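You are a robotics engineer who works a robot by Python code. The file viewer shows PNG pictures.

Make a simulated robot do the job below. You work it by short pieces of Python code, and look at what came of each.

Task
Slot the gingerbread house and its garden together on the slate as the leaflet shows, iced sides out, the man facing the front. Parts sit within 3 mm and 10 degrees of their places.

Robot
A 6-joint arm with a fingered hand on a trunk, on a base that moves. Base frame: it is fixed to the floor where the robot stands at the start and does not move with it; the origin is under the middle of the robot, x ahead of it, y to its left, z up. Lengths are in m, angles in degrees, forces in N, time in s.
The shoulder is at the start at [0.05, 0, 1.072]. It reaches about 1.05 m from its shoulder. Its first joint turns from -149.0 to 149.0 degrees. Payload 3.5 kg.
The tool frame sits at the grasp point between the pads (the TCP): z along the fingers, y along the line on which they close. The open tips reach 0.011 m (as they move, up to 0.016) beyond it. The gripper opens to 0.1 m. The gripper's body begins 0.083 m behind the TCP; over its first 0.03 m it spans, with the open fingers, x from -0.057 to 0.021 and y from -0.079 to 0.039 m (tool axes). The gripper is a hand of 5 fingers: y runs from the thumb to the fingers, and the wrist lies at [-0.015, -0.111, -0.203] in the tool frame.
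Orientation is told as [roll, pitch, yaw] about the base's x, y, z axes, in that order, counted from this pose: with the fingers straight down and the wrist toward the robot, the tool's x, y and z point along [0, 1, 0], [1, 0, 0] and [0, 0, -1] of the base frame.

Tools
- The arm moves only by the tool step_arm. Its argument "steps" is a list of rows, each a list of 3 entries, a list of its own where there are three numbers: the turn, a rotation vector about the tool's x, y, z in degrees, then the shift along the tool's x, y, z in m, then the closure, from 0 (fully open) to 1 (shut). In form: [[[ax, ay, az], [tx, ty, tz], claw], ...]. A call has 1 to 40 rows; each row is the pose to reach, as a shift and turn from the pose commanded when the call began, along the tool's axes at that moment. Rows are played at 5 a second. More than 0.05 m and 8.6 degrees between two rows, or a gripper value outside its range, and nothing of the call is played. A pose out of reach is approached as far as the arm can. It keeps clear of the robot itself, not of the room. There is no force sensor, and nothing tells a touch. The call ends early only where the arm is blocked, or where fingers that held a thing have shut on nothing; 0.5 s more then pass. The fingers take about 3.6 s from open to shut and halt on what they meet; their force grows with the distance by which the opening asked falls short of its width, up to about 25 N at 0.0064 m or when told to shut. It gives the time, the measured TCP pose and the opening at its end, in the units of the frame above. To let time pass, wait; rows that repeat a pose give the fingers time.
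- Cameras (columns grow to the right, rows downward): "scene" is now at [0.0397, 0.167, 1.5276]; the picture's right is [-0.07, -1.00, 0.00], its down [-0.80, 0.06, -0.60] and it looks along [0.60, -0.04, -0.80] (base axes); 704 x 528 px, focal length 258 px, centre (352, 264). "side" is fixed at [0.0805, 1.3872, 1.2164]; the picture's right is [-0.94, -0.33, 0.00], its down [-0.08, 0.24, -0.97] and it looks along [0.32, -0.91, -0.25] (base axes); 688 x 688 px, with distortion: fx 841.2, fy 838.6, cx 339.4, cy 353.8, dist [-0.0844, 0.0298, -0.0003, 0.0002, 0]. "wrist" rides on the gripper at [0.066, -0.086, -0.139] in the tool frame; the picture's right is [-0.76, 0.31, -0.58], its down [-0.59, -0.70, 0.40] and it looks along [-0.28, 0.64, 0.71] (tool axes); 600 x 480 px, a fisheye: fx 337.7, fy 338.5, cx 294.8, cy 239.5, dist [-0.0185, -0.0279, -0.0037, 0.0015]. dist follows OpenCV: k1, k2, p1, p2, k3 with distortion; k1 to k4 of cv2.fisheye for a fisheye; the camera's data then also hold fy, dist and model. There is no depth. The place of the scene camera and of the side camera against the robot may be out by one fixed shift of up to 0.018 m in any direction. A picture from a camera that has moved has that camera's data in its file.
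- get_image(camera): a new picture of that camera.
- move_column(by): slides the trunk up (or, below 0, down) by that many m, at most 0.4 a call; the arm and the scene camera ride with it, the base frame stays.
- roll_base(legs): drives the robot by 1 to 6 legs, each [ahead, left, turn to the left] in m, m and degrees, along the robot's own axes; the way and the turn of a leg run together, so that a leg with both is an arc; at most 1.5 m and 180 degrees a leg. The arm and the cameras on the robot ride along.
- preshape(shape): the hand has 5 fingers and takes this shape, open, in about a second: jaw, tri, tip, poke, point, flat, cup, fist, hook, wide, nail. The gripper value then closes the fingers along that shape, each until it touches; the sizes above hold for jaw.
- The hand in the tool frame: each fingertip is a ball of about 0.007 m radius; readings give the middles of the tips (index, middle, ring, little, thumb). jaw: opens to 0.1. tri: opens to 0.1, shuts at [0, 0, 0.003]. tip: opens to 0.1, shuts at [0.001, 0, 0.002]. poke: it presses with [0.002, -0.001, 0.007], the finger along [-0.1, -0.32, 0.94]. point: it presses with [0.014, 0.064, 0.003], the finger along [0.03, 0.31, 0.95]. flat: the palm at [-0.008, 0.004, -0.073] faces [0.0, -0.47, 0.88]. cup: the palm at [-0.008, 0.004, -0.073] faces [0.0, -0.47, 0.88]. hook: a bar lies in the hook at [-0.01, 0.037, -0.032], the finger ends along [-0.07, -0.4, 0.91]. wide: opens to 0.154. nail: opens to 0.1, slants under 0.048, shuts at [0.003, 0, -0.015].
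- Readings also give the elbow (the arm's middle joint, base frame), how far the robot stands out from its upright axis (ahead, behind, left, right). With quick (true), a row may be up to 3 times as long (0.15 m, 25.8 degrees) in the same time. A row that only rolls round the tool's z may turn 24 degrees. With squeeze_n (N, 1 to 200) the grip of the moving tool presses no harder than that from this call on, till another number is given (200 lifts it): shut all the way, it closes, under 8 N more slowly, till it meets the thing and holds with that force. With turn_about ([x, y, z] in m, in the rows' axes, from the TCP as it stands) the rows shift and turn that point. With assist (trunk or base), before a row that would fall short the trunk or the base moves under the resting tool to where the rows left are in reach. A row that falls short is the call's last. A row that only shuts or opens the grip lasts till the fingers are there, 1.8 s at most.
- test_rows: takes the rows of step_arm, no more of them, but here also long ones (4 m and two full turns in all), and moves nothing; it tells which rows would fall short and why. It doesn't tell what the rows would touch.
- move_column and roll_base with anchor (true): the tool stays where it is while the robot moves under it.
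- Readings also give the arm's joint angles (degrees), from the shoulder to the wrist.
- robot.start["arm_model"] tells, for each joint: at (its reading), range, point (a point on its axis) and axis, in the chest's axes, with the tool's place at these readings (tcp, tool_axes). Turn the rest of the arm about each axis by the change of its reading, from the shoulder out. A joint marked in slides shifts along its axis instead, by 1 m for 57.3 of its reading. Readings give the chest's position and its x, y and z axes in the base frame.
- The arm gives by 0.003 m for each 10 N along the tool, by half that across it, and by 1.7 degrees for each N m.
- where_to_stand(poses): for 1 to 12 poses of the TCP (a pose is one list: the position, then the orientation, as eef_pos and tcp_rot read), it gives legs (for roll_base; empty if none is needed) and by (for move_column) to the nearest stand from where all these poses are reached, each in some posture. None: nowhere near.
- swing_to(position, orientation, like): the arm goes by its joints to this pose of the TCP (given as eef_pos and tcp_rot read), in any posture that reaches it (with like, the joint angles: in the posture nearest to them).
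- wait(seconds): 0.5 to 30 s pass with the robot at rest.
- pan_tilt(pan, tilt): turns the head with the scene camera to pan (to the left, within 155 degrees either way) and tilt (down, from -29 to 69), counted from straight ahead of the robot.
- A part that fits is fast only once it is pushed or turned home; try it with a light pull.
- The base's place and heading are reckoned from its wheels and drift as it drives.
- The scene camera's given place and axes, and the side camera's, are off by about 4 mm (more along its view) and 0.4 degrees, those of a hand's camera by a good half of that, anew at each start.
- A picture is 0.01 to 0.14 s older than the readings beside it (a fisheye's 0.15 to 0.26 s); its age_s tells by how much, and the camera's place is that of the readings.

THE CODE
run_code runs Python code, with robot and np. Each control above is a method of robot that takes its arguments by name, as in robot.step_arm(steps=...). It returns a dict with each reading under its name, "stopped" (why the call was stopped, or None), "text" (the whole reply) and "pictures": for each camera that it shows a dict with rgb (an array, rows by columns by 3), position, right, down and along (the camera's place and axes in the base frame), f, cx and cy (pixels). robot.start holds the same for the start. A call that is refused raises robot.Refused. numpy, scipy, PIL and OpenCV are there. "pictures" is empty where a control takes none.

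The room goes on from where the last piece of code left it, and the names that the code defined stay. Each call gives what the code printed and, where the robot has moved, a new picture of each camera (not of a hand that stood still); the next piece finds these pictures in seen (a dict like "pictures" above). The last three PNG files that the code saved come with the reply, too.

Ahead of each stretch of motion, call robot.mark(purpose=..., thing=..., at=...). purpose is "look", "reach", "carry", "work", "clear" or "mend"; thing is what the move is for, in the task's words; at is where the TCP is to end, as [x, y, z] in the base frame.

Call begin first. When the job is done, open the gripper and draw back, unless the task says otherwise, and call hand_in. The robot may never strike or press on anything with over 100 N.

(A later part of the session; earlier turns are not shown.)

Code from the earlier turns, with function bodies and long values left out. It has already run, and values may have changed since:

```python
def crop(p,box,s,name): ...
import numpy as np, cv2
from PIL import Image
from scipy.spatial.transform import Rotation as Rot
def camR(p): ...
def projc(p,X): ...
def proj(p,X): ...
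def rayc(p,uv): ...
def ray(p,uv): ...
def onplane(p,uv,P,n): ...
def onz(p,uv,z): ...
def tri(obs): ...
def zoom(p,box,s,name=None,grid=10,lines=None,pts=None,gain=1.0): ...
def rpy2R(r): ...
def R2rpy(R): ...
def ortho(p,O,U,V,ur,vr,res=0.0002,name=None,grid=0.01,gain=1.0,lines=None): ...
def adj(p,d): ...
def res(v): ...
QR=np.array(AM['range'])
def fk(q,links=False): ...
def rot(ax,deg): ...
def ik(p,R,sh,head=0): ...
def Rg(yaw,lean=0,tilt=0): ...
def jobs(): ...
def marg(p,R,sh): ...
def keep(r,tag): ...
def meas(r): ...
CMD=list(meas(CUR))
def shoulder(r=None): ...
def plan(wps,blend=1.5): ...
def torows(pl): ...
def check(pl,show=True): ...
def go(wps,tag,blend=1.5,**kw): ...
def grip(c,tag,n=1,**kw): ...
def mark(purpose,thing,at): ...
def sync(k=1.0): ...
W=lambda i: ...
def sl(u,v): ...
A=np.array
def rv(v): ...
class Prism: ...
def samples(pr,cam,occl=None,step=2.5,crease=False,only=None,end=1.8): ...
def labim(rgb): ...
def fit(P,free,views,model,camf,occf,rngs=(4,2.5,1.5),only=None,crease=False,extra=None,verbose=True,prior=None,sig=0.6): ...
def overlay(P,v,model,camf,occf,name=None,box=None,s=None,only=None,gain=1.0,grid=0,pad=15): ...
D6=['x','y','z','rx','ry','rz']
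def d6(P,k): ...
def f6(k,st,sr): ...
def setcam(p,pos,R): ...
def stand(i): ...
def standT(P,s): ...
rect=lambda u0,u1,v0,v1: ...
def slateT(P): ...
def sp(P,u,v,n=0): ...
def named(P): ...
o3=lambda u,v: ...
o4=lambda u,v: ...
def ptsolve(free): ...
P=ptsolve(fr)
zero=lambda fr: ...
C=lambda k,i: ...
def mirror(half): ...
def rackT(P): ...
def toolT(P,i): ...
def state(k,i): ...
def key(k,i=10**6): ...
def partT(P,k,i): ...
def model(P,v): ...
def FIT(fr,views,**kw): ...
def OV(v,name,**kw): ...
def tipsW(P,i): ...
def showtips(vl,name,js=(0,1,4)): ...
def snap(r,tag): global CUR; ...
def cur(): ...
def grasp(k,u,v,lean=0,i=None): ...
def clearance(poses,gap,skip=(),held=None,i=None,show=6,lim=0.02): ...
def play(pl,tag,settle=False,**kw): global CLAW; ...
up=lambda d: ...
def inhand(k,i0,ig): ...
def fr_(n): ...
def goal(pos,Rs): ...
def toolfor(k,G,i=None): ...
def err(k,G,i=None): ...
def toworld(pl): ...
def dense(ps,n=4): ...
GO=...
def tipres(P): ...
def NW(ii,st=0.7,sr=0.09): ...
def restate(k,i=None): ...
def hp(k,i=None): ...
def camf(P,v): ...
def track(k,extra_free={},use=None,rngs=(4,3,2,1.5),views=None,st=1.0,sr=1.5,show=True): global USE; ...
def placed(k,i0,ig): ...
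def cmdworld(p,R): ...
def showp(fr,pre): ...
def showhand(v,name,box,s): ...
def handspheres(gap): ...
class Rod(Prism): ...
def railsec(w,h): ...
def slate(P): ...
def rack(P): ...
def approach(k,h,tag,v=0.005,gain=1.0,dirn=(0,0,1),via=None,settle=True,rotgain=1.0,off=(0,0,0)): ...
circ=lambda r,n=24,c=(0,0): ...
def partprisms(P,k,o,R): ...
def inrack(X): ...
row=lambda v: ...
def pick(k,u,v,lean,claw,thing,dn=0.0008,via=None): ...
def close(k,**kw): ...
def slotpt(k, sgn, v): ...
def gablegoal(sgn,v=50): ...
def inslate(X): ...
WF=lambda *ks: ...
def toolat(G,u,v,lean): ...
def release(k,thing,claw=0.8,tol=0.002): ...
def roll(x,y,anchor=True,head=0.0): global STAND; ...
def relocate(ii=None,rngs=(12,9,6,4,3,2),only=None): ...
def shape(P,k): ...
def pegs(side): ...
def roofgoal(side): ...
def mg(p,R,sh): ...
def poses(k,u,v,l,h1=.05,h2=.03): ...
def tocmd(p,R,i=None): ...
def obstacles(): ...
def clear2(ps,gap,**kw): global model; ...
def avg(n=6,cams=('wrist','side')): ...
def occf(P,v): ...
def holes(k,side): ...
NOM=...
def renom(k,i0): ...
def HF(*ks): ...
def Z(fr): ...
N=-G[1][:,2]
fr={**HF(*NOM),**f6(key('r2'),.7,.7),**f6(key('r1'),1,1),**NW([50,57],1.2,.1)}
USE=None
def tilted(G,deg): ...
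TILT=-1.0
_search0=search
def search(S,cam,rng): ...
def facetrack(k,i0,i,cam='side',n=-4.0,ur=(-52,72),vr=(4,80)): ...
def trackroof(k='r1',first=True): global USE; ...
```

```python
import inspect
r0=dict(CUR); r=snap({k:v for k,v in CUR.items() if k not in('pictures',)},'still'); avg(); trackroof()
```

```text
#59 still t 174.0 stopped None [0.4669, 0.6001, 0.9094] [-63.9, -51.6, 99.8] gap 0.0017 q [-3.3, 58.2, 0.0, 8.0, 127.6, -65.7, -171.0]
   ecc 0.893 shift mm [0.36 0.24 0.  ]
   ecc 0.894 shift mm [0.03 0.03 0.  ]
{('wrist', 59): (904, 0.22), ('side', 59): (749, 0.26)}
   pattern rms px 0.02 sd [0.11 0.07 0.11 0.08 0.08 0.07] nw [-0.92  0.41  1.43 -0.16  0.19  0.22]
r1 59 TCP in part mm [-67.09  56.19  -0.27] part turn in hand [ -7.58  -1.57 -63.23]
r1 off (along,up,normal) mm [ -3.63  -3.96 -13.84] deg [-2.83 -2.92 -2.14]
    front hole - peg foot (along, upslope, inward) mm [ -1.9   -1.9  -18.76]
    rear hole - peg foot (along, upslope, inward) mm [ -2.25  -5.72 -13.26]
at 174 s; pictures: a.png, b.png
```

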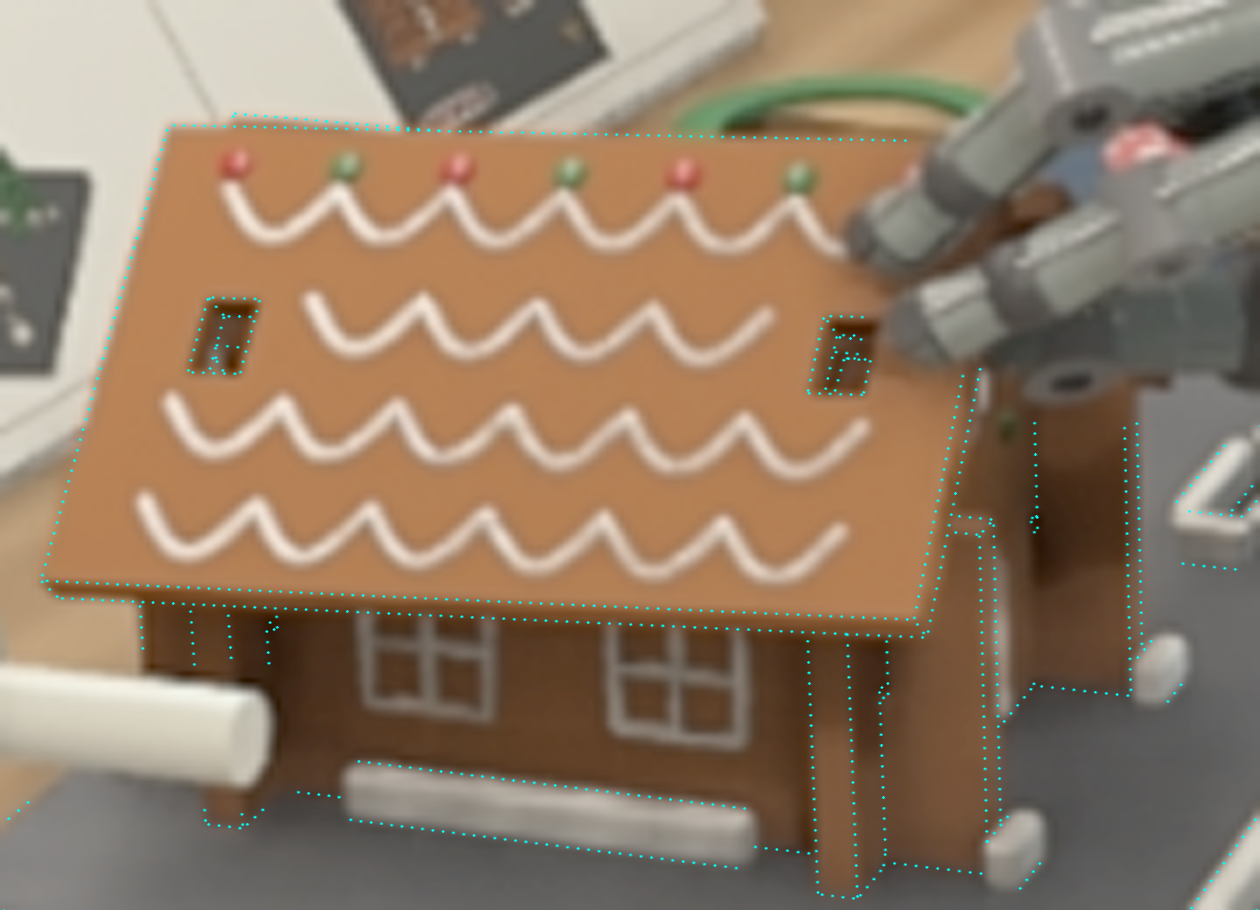

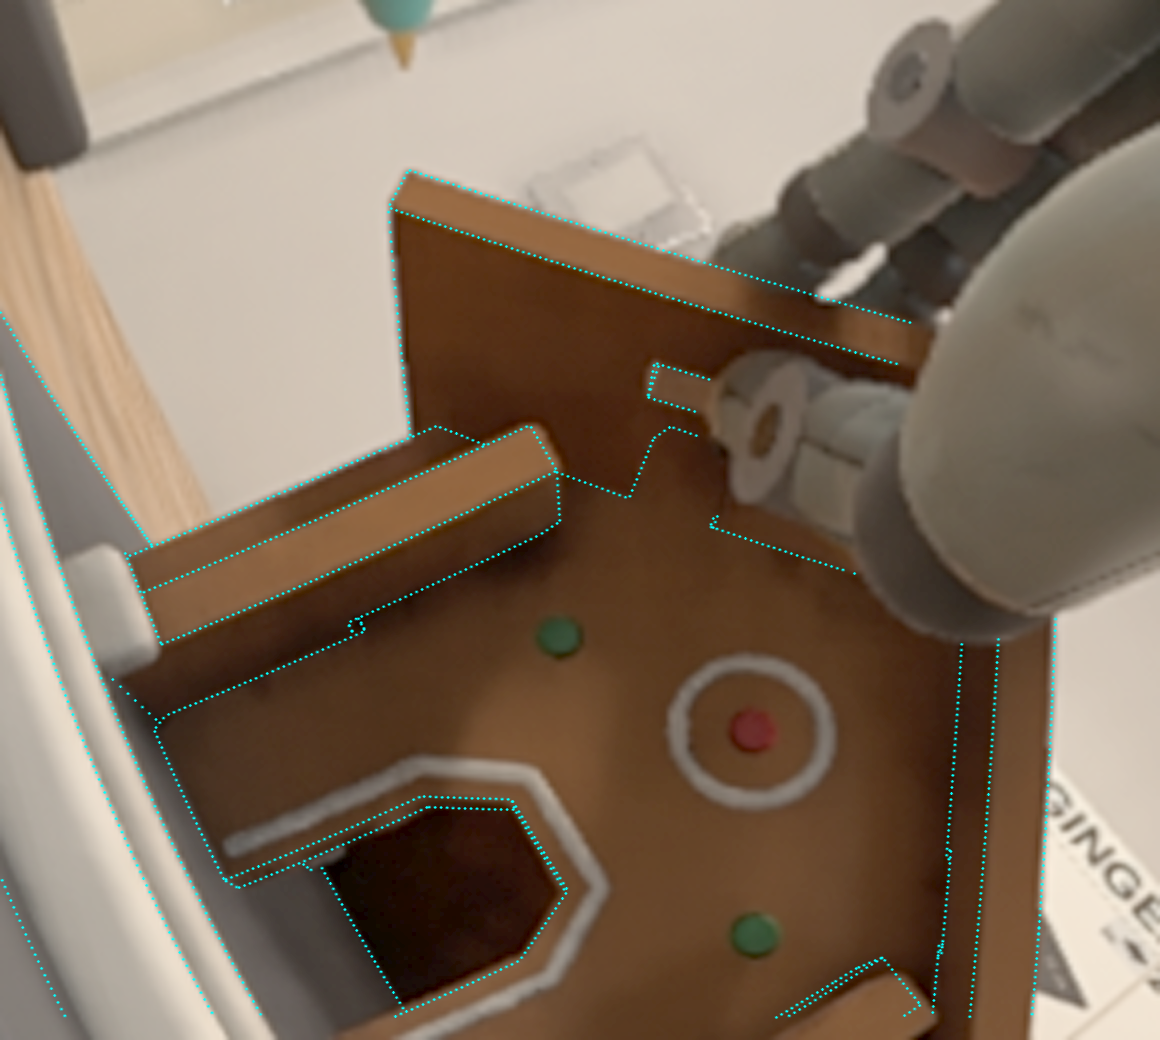

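```python
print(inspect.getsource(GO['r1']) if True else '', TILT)
k='r1';G=GO[k]();o,R=partT(P,k,cur());N=-G[1][:,2]
print(np.round(G[1],3))
clear2([toolT(P,cur())],0.007,held='r1',show=10)
e=np.degrees(Rot.from_matrix(G[1].T@R).as_rotvec())
sh,hd=shoulder()
for g in [(0,0,0),(1,0,0),(0,1,0),(0,0,1),(1,0,1),(1,1,1)]:
    Rn=G[1]@Rot.from_rotvec(np.radians(e*(1-A(g)))).as_matrix()
    hf=A([-P['r.s']/2,P['r.v'],3.5])/1000
    on=G[0]+G[1]@hf-Rn@hf+G[1]@A([-.001,0,0])
    pw,Rw=toolfor(k,(on,Rn));p,Rc=tocmd(pw,Rw)
    print(g,np.round(ik(p,Rc,sh,hd),1));clear2([(pw,Rw)],0.007,skip=('r1',),show=6)
print(QR)
```

```text
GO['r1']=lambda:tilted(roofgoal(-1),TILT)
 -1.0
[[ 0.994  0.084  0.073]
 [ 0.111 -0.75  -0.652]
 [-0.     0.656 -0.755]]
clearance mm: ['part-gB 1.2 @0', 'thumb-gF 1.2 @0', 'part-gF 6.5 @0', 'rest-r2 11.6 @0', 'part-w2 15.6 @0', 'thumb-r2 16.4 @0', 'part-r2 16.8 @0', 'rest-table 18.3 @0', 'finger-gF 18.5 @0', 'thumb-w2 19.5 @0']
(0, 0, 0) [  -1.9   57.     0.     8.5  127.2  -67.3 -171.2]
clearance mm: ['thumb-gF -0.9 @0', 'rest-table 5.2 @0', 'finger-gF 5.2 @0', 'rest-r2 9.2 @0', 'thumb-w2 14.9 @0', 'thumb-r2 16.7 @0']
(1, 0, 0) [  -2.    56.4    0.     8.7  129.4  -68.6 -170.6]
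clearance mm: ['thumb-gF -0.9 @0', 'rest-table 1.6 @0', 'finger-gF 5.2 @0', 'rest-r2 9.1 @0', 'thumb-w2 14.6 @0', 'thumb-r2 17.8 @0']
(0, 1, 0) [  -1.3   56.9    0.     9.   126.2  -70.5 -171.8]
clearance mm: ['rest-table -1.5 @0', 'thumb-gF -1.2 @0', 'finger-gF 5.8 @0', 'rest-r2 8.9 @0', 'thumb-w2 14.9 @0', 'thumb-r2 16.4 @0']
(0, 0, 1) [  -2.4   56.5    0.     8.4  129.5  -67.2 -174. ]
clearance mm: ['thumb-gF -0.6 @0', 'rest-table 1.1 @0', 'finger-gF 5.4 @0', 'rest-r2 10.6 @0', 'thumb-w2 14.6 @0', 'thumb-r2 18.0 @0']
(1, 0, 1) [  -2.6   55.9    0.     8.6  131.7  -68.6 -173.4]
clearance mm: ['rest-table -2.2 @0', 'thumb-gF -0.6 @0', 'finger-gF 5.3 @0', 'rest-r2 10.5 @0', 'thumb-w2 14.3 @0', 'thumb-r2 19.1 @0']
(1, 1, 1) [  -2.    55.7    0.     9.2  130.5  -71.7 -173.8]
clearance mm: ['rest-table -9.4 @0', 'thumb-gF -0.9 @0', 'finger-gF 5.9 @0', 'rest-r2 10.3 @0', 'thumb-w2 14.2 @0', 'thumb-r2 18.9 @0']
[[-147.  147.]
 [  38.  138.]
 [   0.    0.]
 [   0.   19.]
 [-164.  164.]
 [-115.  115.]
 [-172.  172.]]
at 174 s; pictures: none, as the robot has not moved
```

```python
print(robot.start['arm_model'])
def roofpose(dr,which,offs):
    """turn held roof by dr (deg, goal axes), and put hole `which` (0 front,1 rear) at offs (mm) from its peg foot -> command pose"""
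    k='r1';G=GO[k]();o,R=partT(P,k,cur())
    Rn=Rot.from_rotvec(G[1]@np.radians(A(dr,float))).as_matrix()@R
    h=A([(-1,1)[which]*P['r.s']/2,P['r.v'],3.5])/1000
    on=pegs(-1)[which]+G[1]@A(offs,float)/1000-Rn@h
    return tocmd(*toolfor(k,(on,Rn)))
p,Rc=roofpose((0,0,1.3),1,(-0.6,0,-14.5))
print(np.round(ik(p,Rc,*shoulder()),1),np.round((p-CMD[0])*1000,1))
p2,Rc2=roofpose((0,0,1.3),0,(-0.6,0,0))
print(np.round(ik(p2,Rc2,*shoulder()),1))
print(robot.test_rows(steps=torows([(p,Rc,1),(p2,Rc2,1)]))['text'])
```

```text
{'at': [-78.74, 110.14, 0.0, 5.2, -36.73, -99.44, 69.05], 'range': [[-147.0, 147.0], [38.0, 138.0], [0.0, 0.0], [0.0, 19.0], [-164.0, 164.0], [-115.0, 115.0], [-172.0, 172.0]], 'point': [[0.0503, -0.0018, -0.1297], [0.0503, -0.0021, 0.0003], [0.1163, 0.3292, 0.1248], [0.1366, 0.4311, 0.1632], [0.1366, 0.4311, 0.1632], [0.155, 0.5232, 0.1978], [0.1941, 0.5233, 0.1458]], 'axis': [[-0.0003, 0.0019, -1.0], [0.9808, -0.1952, -0.0006], [0.0, 0.0, 0.0], [0.1834, 0.9202, 0.346], [0.1834, 0.9202, 0.346], [0.746, -0.3595, 0.5606], [0.6014, 0.0023, -0.7989]], 'slides': [False, False, False, True, False, False, False], 'tcp': [0.2661, 0.5387, -0.0052], 'tool_axes': [[0.0002, 1.0, 0.003], [1.0, -0.0002, -0.0005], [-0.0005, 0.003, -1.0]]}
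[  -3.6   57.9    0.     7.9  129.2  -65.5 -172.6] [ 1.5 -1.3  2.9]
[  -2.3   56.7    0.     8.4  128.6  -67.2 -172.9]
every row is in reach
fingertips at the last pose, as now bent (base frame): [[0.465, 0.596, 0.897], [0.475, 0.586, 0.908], [0.437, 0.532, 0.908], [0.435, 0.524, 0.918], [0.471, 0.581, 0.89]]
at 174 s; pictures: scene, wrist, side
```

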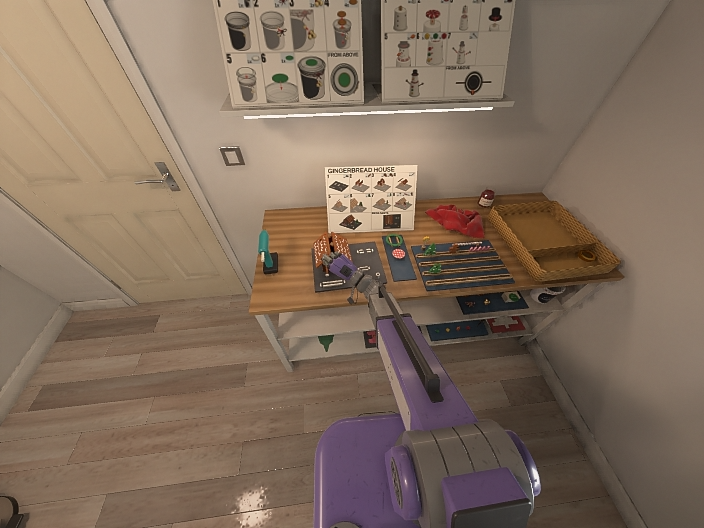

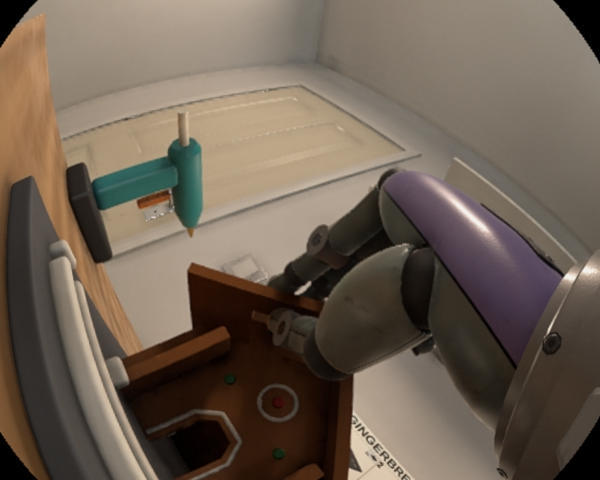

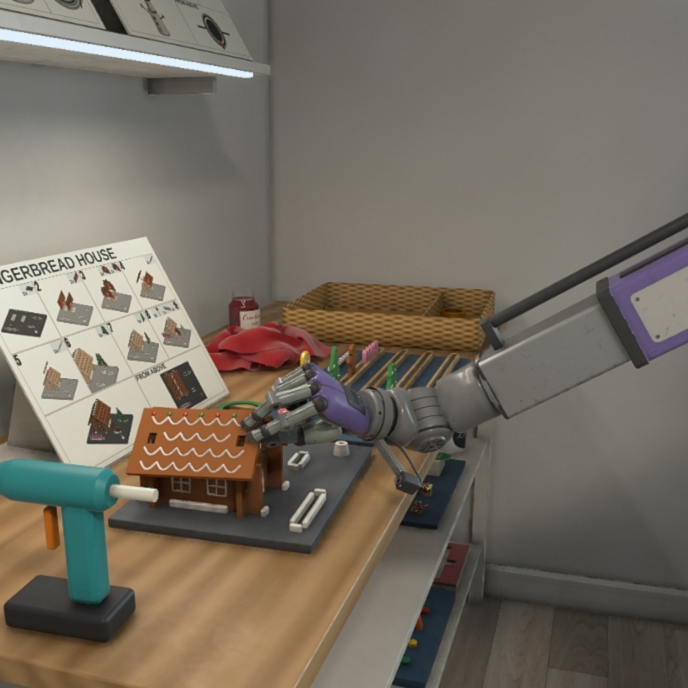

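```python
p,Rc=roofpose((0.8,-0.2,0.6),1,(-0.5,0,-14.0))
mark('carry','left roof',toolfor('r1',GO['r1']())[0])
go([(p+N*0.001,Rc,0.003),(p,Rc,0.003)],'roof rear over peg',blend=1.0,settle=True)
avg();trackroof()
```

```text
rows 4 slide 8.0..8.0 j4 128..129 j5 -66..-66 j6 -171..-171
#60 roof rear over peg t 175.6 stopped None [0.4693, 0.5951, 0.9135] [-64.6, -52.9, 99.6] gap 0.0017 q [-3.3, 58.2, 0.0, 7.9, 129.3, -65.8, -171.4]
   meas-cmd mm [ 1.5 -0.9  0.9] deg [ 0.19 -0.1  -0.18] chest [-0.2559, 0.3878, 1.2131]
   ecc 0.966 shift mm [0.32 0.19 0.  ]
   ecc 0.967 shift mm [0.03 0.01 0.  ]
{('wrist', 60): (874, 0.22), ('side', 60): (759, 0.26)}
   pattern rms px 0.01 sd [0.11 0.08 0.11 0.08 0.08 0.07] nw [ 0.1   1.04 -0.77 -0.13  0.11  0.14]
r1 60 TCP in part mm [-66.9   56.16  -0.42] part turn in hand [ -7.59  -1.43 -63.37]
r1 off (along,up,normal) mm [ -0.72   2.81 -16.07] deg [-1.68 -3.26 -1.17]
    front hole - peg foot (along, upslope, inward) mm [  0.2    3.97 -20.39]
    rear hole - peg foot (along, upslope, inward) mm [ -0.14   1.93 -14.32]
at 176 s; pictures: scene, wrist, side, a.png, b.png
```

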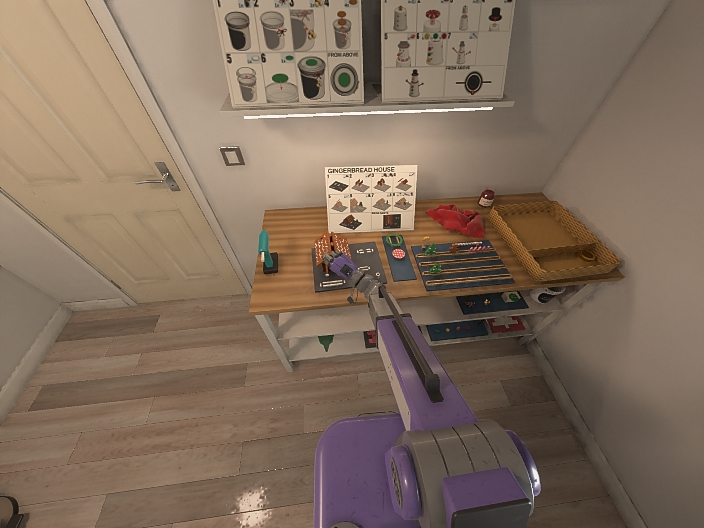

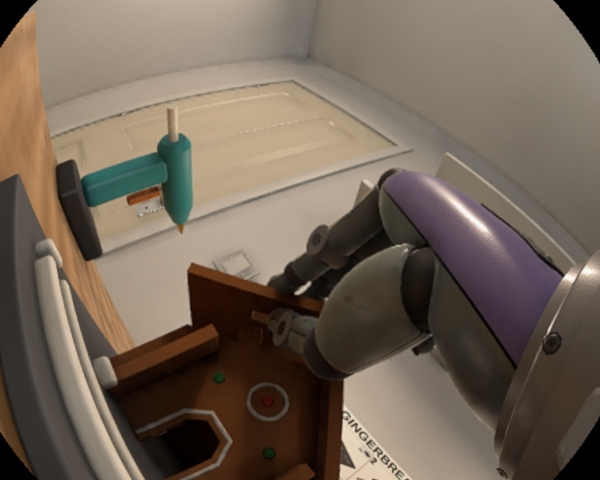

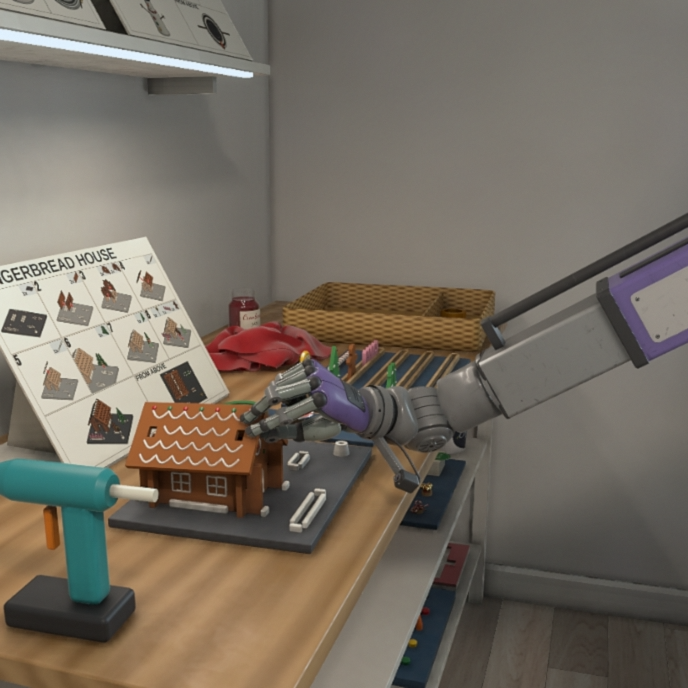

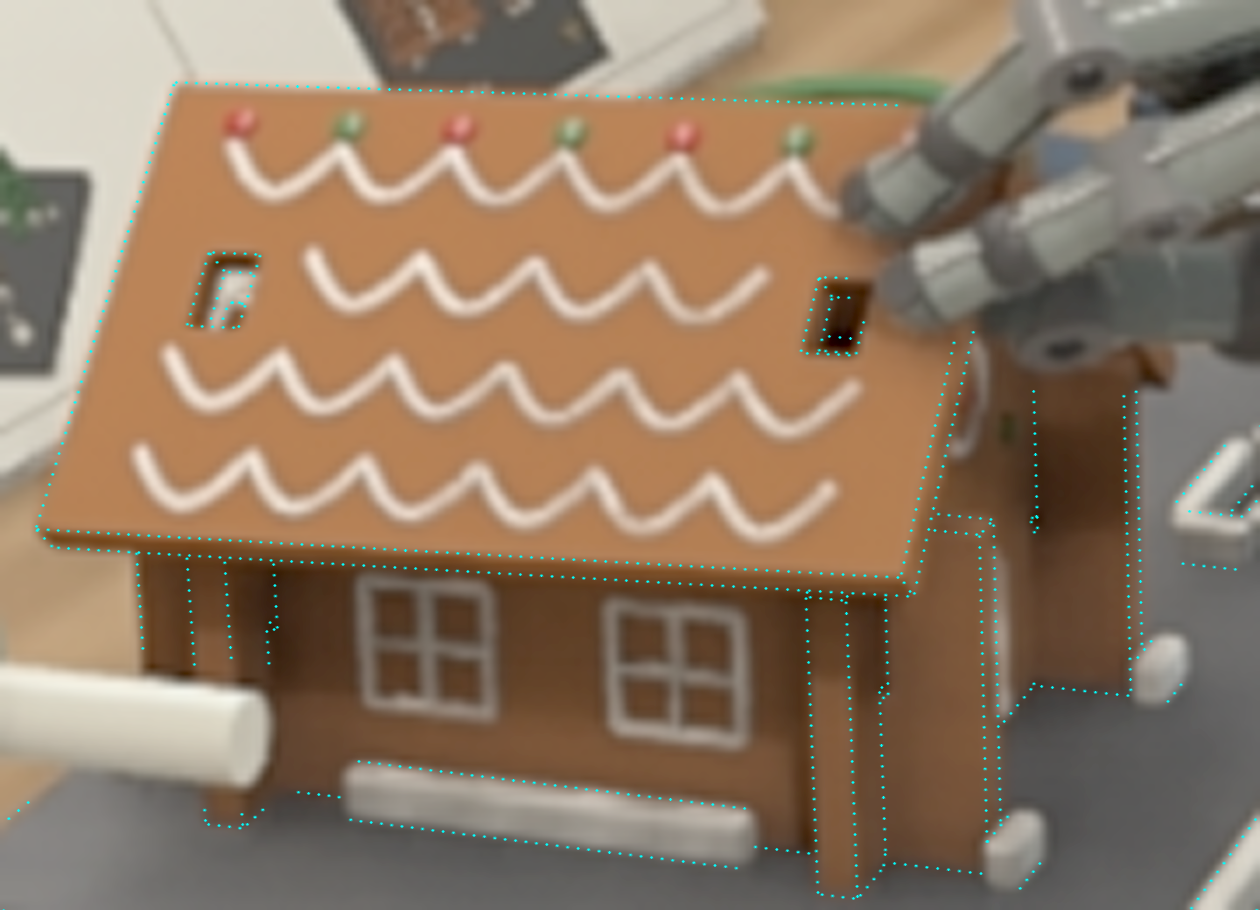

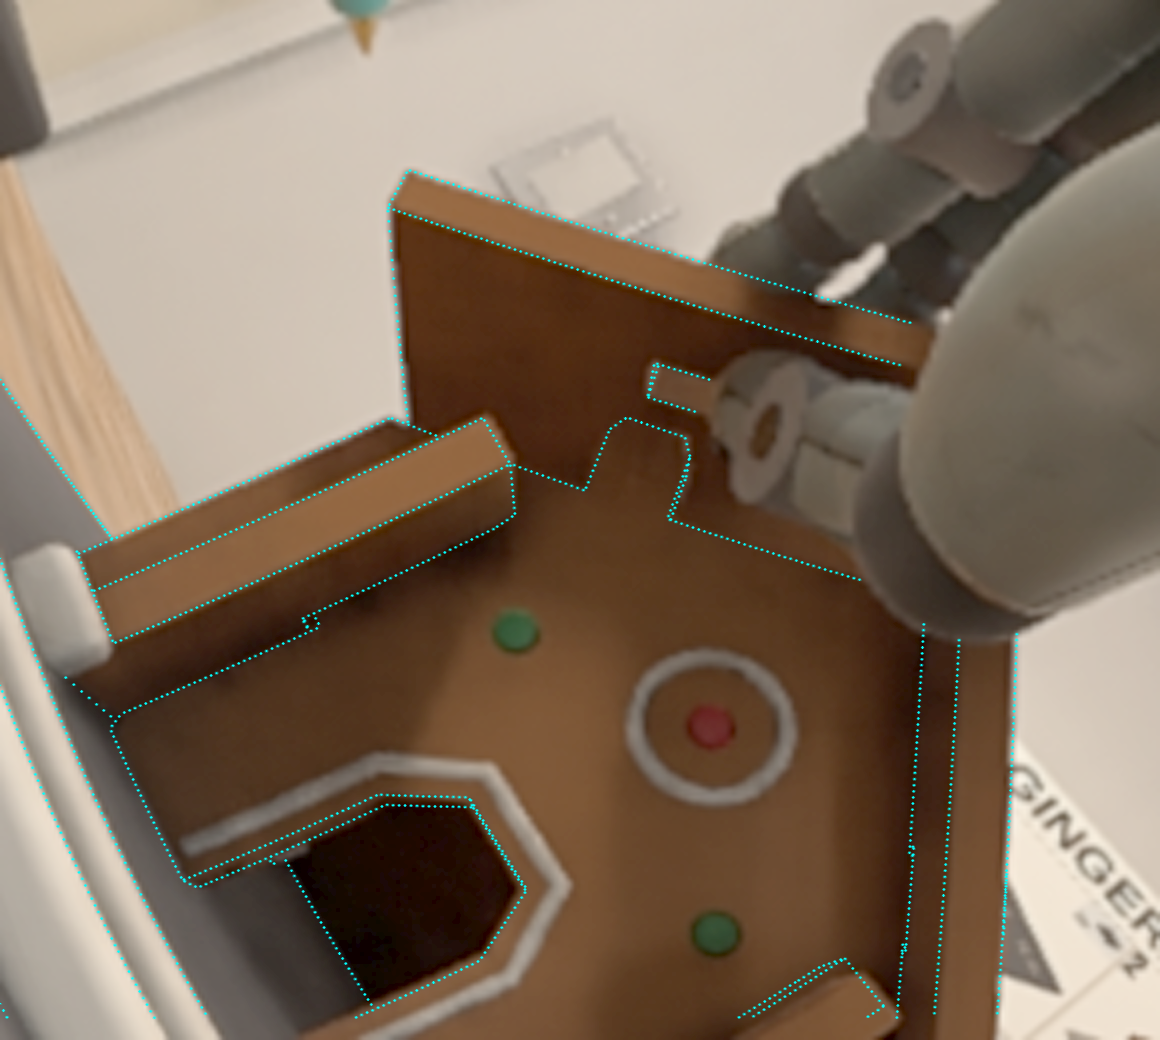

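```python
p,Rc=roofpose((0,0,0),1,(-0.7,-0.5,-13.0))
go([(p,Rc,0.002),(p-N*0.006,Rc,0.003)],'roof rear engaged',blend=1.0,settle=True)
avg();trackroof()
```

```text
rows 5 slide 8.0..8.2 j4 129..129 j5 -66..-66 j6 -172..-171
#61 roof rear engaged t 177.5 stopped None [0.4691, 0.5926, 0.9071] [-64.6, -52.9, 99.6] gap 0.0017 q [-2.9, 57.6, 0.0, 8.1, 129.3, -66.4, -171.7]
   meas-cmd mm [ 1.5 -0.4  1.6] deg [ 0.19 -0.1  -0.18] chest [-0.2559, 0.3878, 1.2131]
   ecc 0.931 shift mm [1.75 2.13 0.  ]
   ecc 0.932 shift mm [0.09 0.13 0.  ]
{('wrist', 61): (932, 0.33), ('side', 61): (750, 0.26)}
   pattern rms px 0.04 sd [0.1  0.08 0.11 0.08 0.08 0.06] nw [-1.5  -0.75  1.13 -0.16  0.36  0.11]
r1 61 TCP in part mm [-67.15  56.07  -0.22] part turn in hand [ -5.73  -2.47 -62.98]
r1 off (along,up,normal) mm [ -1.4    0.56 -10.82] deg [ 0.29 -3.31 -0.95]
    front hole - peg foot (along, upslope, inward) mm [ -0.7    1.46 -13.64]
    rear hole - peg foot (along, upslope, inward) mm [-1.03 -0.27 -7.51]
at 178 s; pictures: scene, wrist, side, a.png, b.png
```

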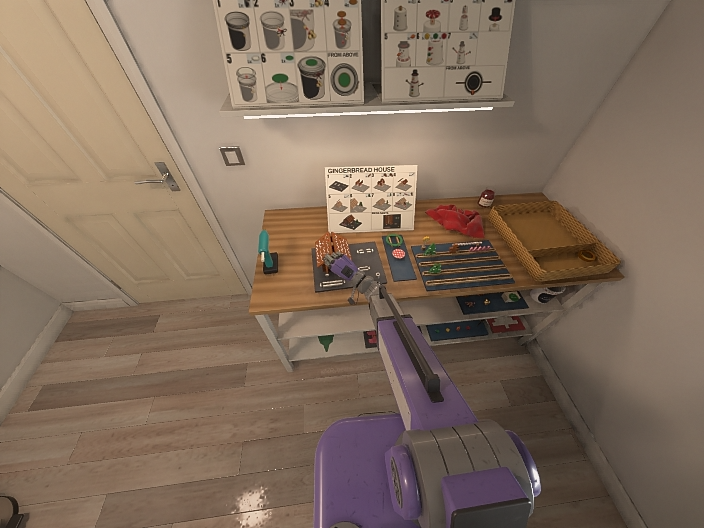

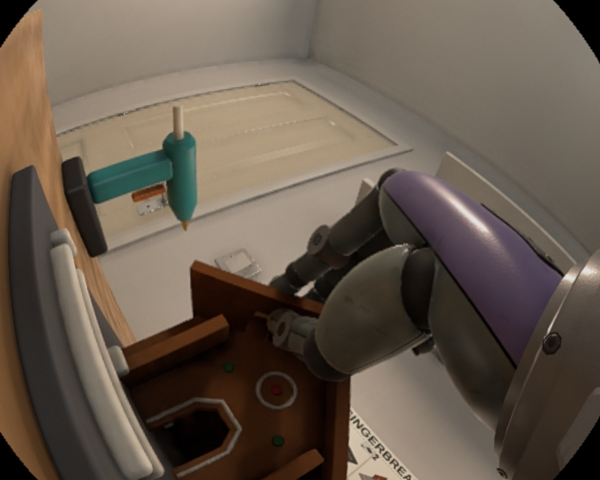

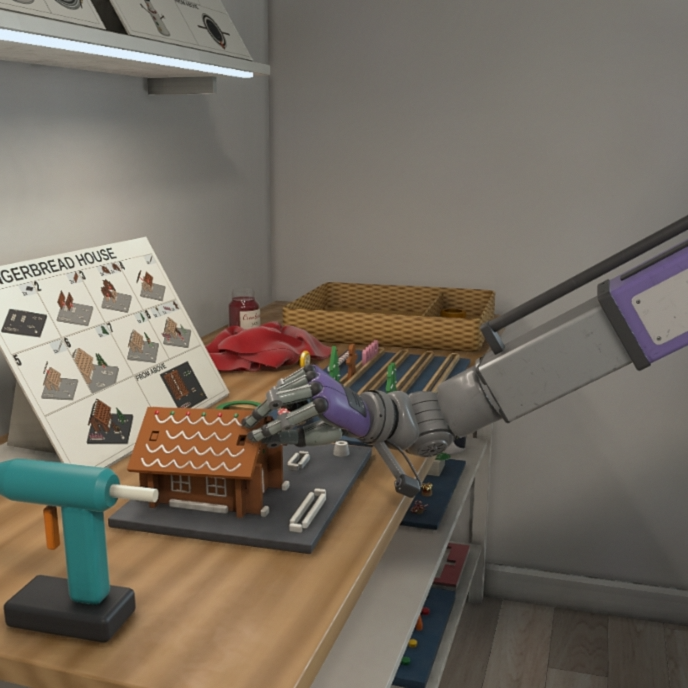

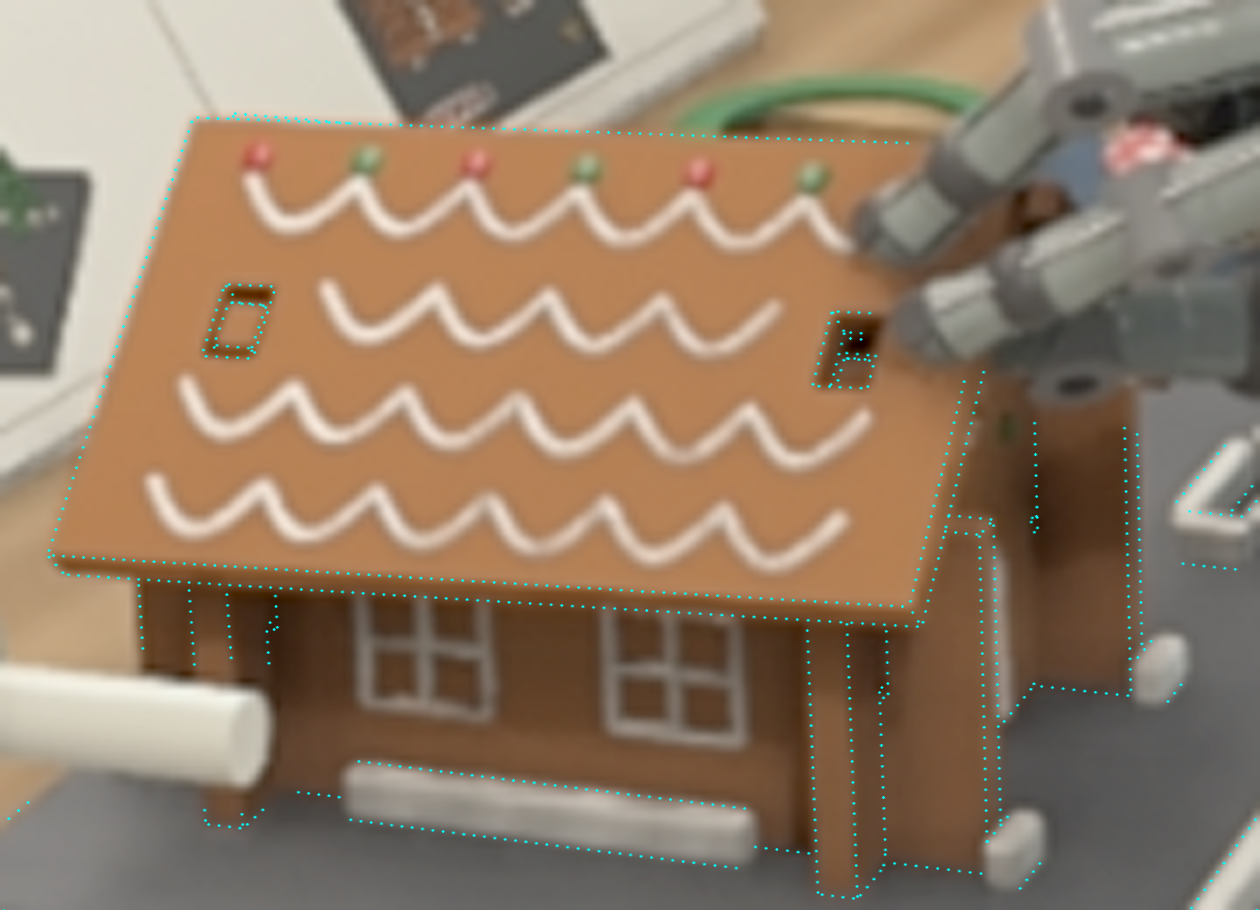

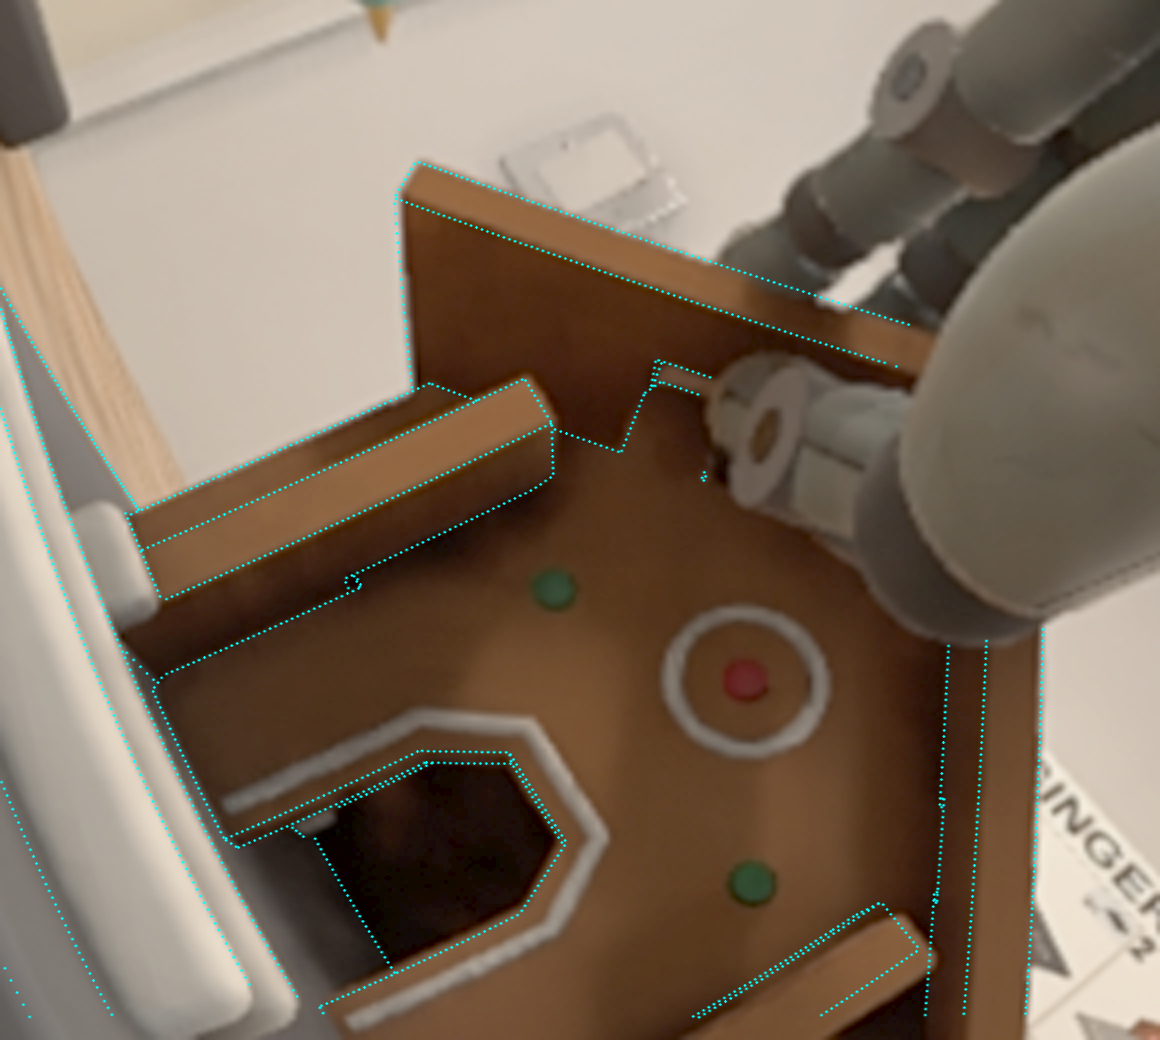

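```python
p,Rc=roofpose((0,0,0),0,(-0.7,0.7,-12.5))
pl=plan([(p,Rc,0.002),(p-N*0.0075,Rc,0.003)],1.0);clear2(toworld(pl),0.007,skip=('r1',))
play(pl,'roof both engaged',settle=True)
avg();trackroof()
```

```text
clearance mm: ['thumb-gF -0.7 @4', 'finger-gF 7.2 @4', 'rest-table 7.2 @4', 'rest-r2 10.3 @4', 'thumb-r2 15.0 @0', 'thumb-w2 16.2 @4']
rows 5 slide 8.2..8.4 j4 129..129 j5 -67..-66 j6 -172..-172
#62 roof both engaged t 179.2 stopped None [0.4675, 0.5904, 0.9021] [-65.3, -53.1, 100.3] gap 0.0008 q [-2.5, 57.1, 0.0, 8.4, 129.2, -67.4, -171.9]
   meas-cmd mm [-0.7  2.5  3.6] deg [ 0.46 -0.48 -0.04] chest [-0.2566, 0.3873, 1.2119]
Traceback (most recent call last):
  File "code80", line 4, in <module>
    avg();trackroof()
          ~~~~~~~~~^^
  File "code73", line 23, in trackroof
    ex=facetrack(k,57,i)
  File "code73", line 7, in facetrack
    for g in(9,3): cc,Hm=cv2.findTransformECC(ims[0][m:-m,m:-m],ims[1],Hm,cv2.MOTION_AFFINE,(3,200,1e-7),None,g)
                         ~~~~~~~~~~~~~~~~~~~~^^^^^^^^^^^^^^^^^^^^^^^^^^^^^^^^^^^^^^^^^^^^^^^^^^^^^^^^^^^^^^^^^^^
cv2.error: OpenCV(4.12.0) /io/opencv/modules/video/src/ecc.cpp:589: error: (-7:Iterations do not converge) The algorithm stopped before its convergence. The correlation is going to be minimized. Images may be uncorrelated or non-overlapped in function 'findTransformECC'
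at 179 s; pictures: scene, wrist, side
```

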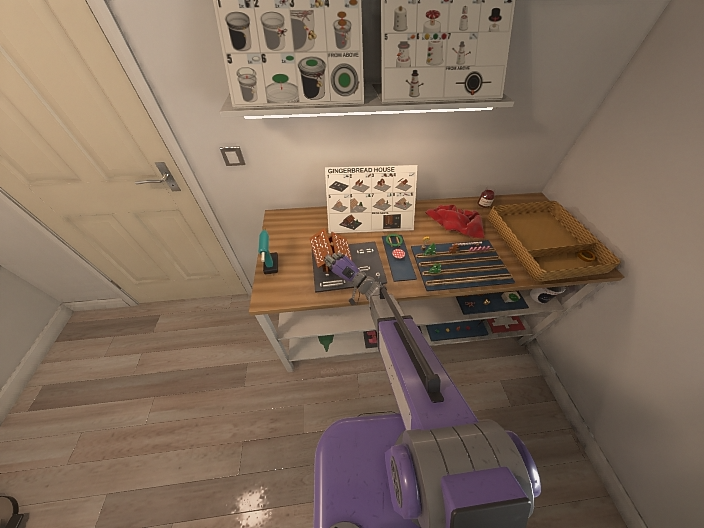

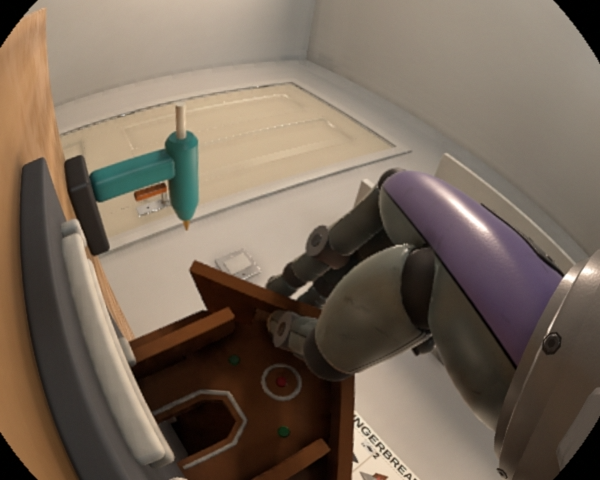

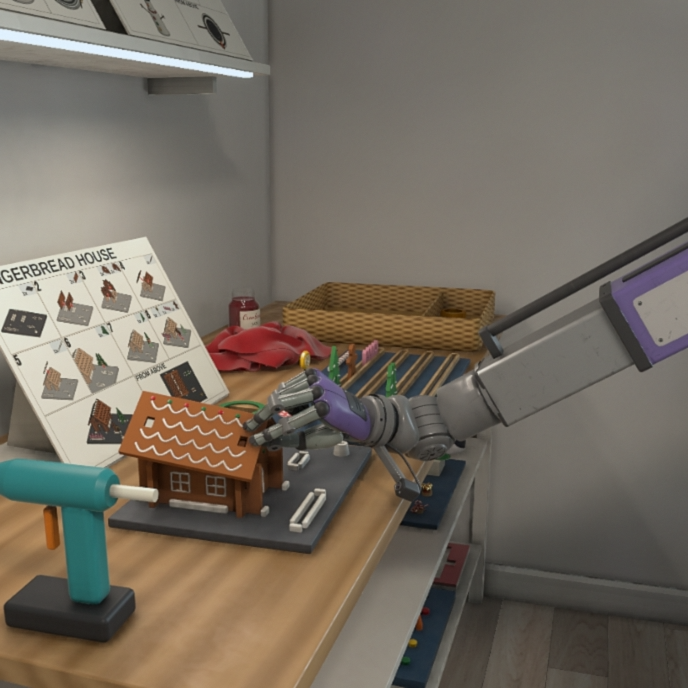

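```python
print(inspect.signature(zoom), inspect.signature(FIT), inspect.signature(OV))
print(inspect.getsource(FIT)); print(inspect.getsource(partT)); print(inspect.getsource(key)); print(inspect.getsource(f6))
i=cur()
OV(('side',i),'a.png',box=(110,380,300,525),s=7,gain=1.5,only=['w1','w2','gF','gB','r2']);OV(('wrist',i),'b.png',box=(170,230,350,400),s=7,gain=2.2,only=['w1','w2','gF','gB','r2'])
print(CUR['text'])
```

```text
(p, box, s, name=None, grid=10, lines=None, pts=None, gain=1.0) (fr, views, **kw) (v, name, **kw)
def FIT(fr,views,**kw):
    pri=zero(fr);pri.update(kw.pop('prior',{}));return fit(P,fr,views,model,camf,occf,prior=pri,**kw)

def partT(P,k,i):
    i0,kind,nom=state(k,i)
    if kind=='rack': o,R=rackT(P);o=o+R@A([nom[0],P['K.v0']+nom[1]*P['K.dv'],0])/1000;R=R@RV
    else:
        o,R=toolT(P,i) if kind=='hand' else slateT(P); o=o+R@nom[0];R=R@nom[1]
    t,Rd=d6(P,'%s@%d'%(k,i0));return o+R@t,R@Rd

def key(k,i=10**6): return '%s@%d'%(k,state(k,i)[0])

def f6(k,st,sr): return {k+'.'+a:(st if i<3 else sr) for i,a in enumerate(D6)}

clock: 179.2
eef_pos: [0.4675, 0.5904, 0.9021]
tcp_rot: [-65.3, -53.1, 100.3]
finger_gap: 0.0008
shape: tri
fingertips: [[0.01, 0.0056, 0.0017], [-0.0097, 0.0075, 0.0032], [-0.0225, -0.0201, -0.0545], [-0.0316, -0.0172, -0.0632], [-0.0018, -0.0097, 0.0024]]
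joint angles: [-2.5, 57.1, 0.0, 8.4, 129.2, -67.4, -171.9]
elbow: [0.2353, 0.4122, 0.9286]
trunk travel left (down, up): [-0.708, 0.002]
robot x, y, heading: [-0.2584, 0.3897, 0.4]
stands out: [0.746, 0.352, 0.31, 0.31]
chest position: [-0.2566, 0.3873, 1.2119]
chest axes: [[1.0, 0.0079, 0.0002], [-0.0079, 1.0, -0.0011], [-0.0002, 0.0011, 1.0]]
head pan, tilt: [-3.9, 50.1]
at 179 s; pictures: a.png, b.png
```

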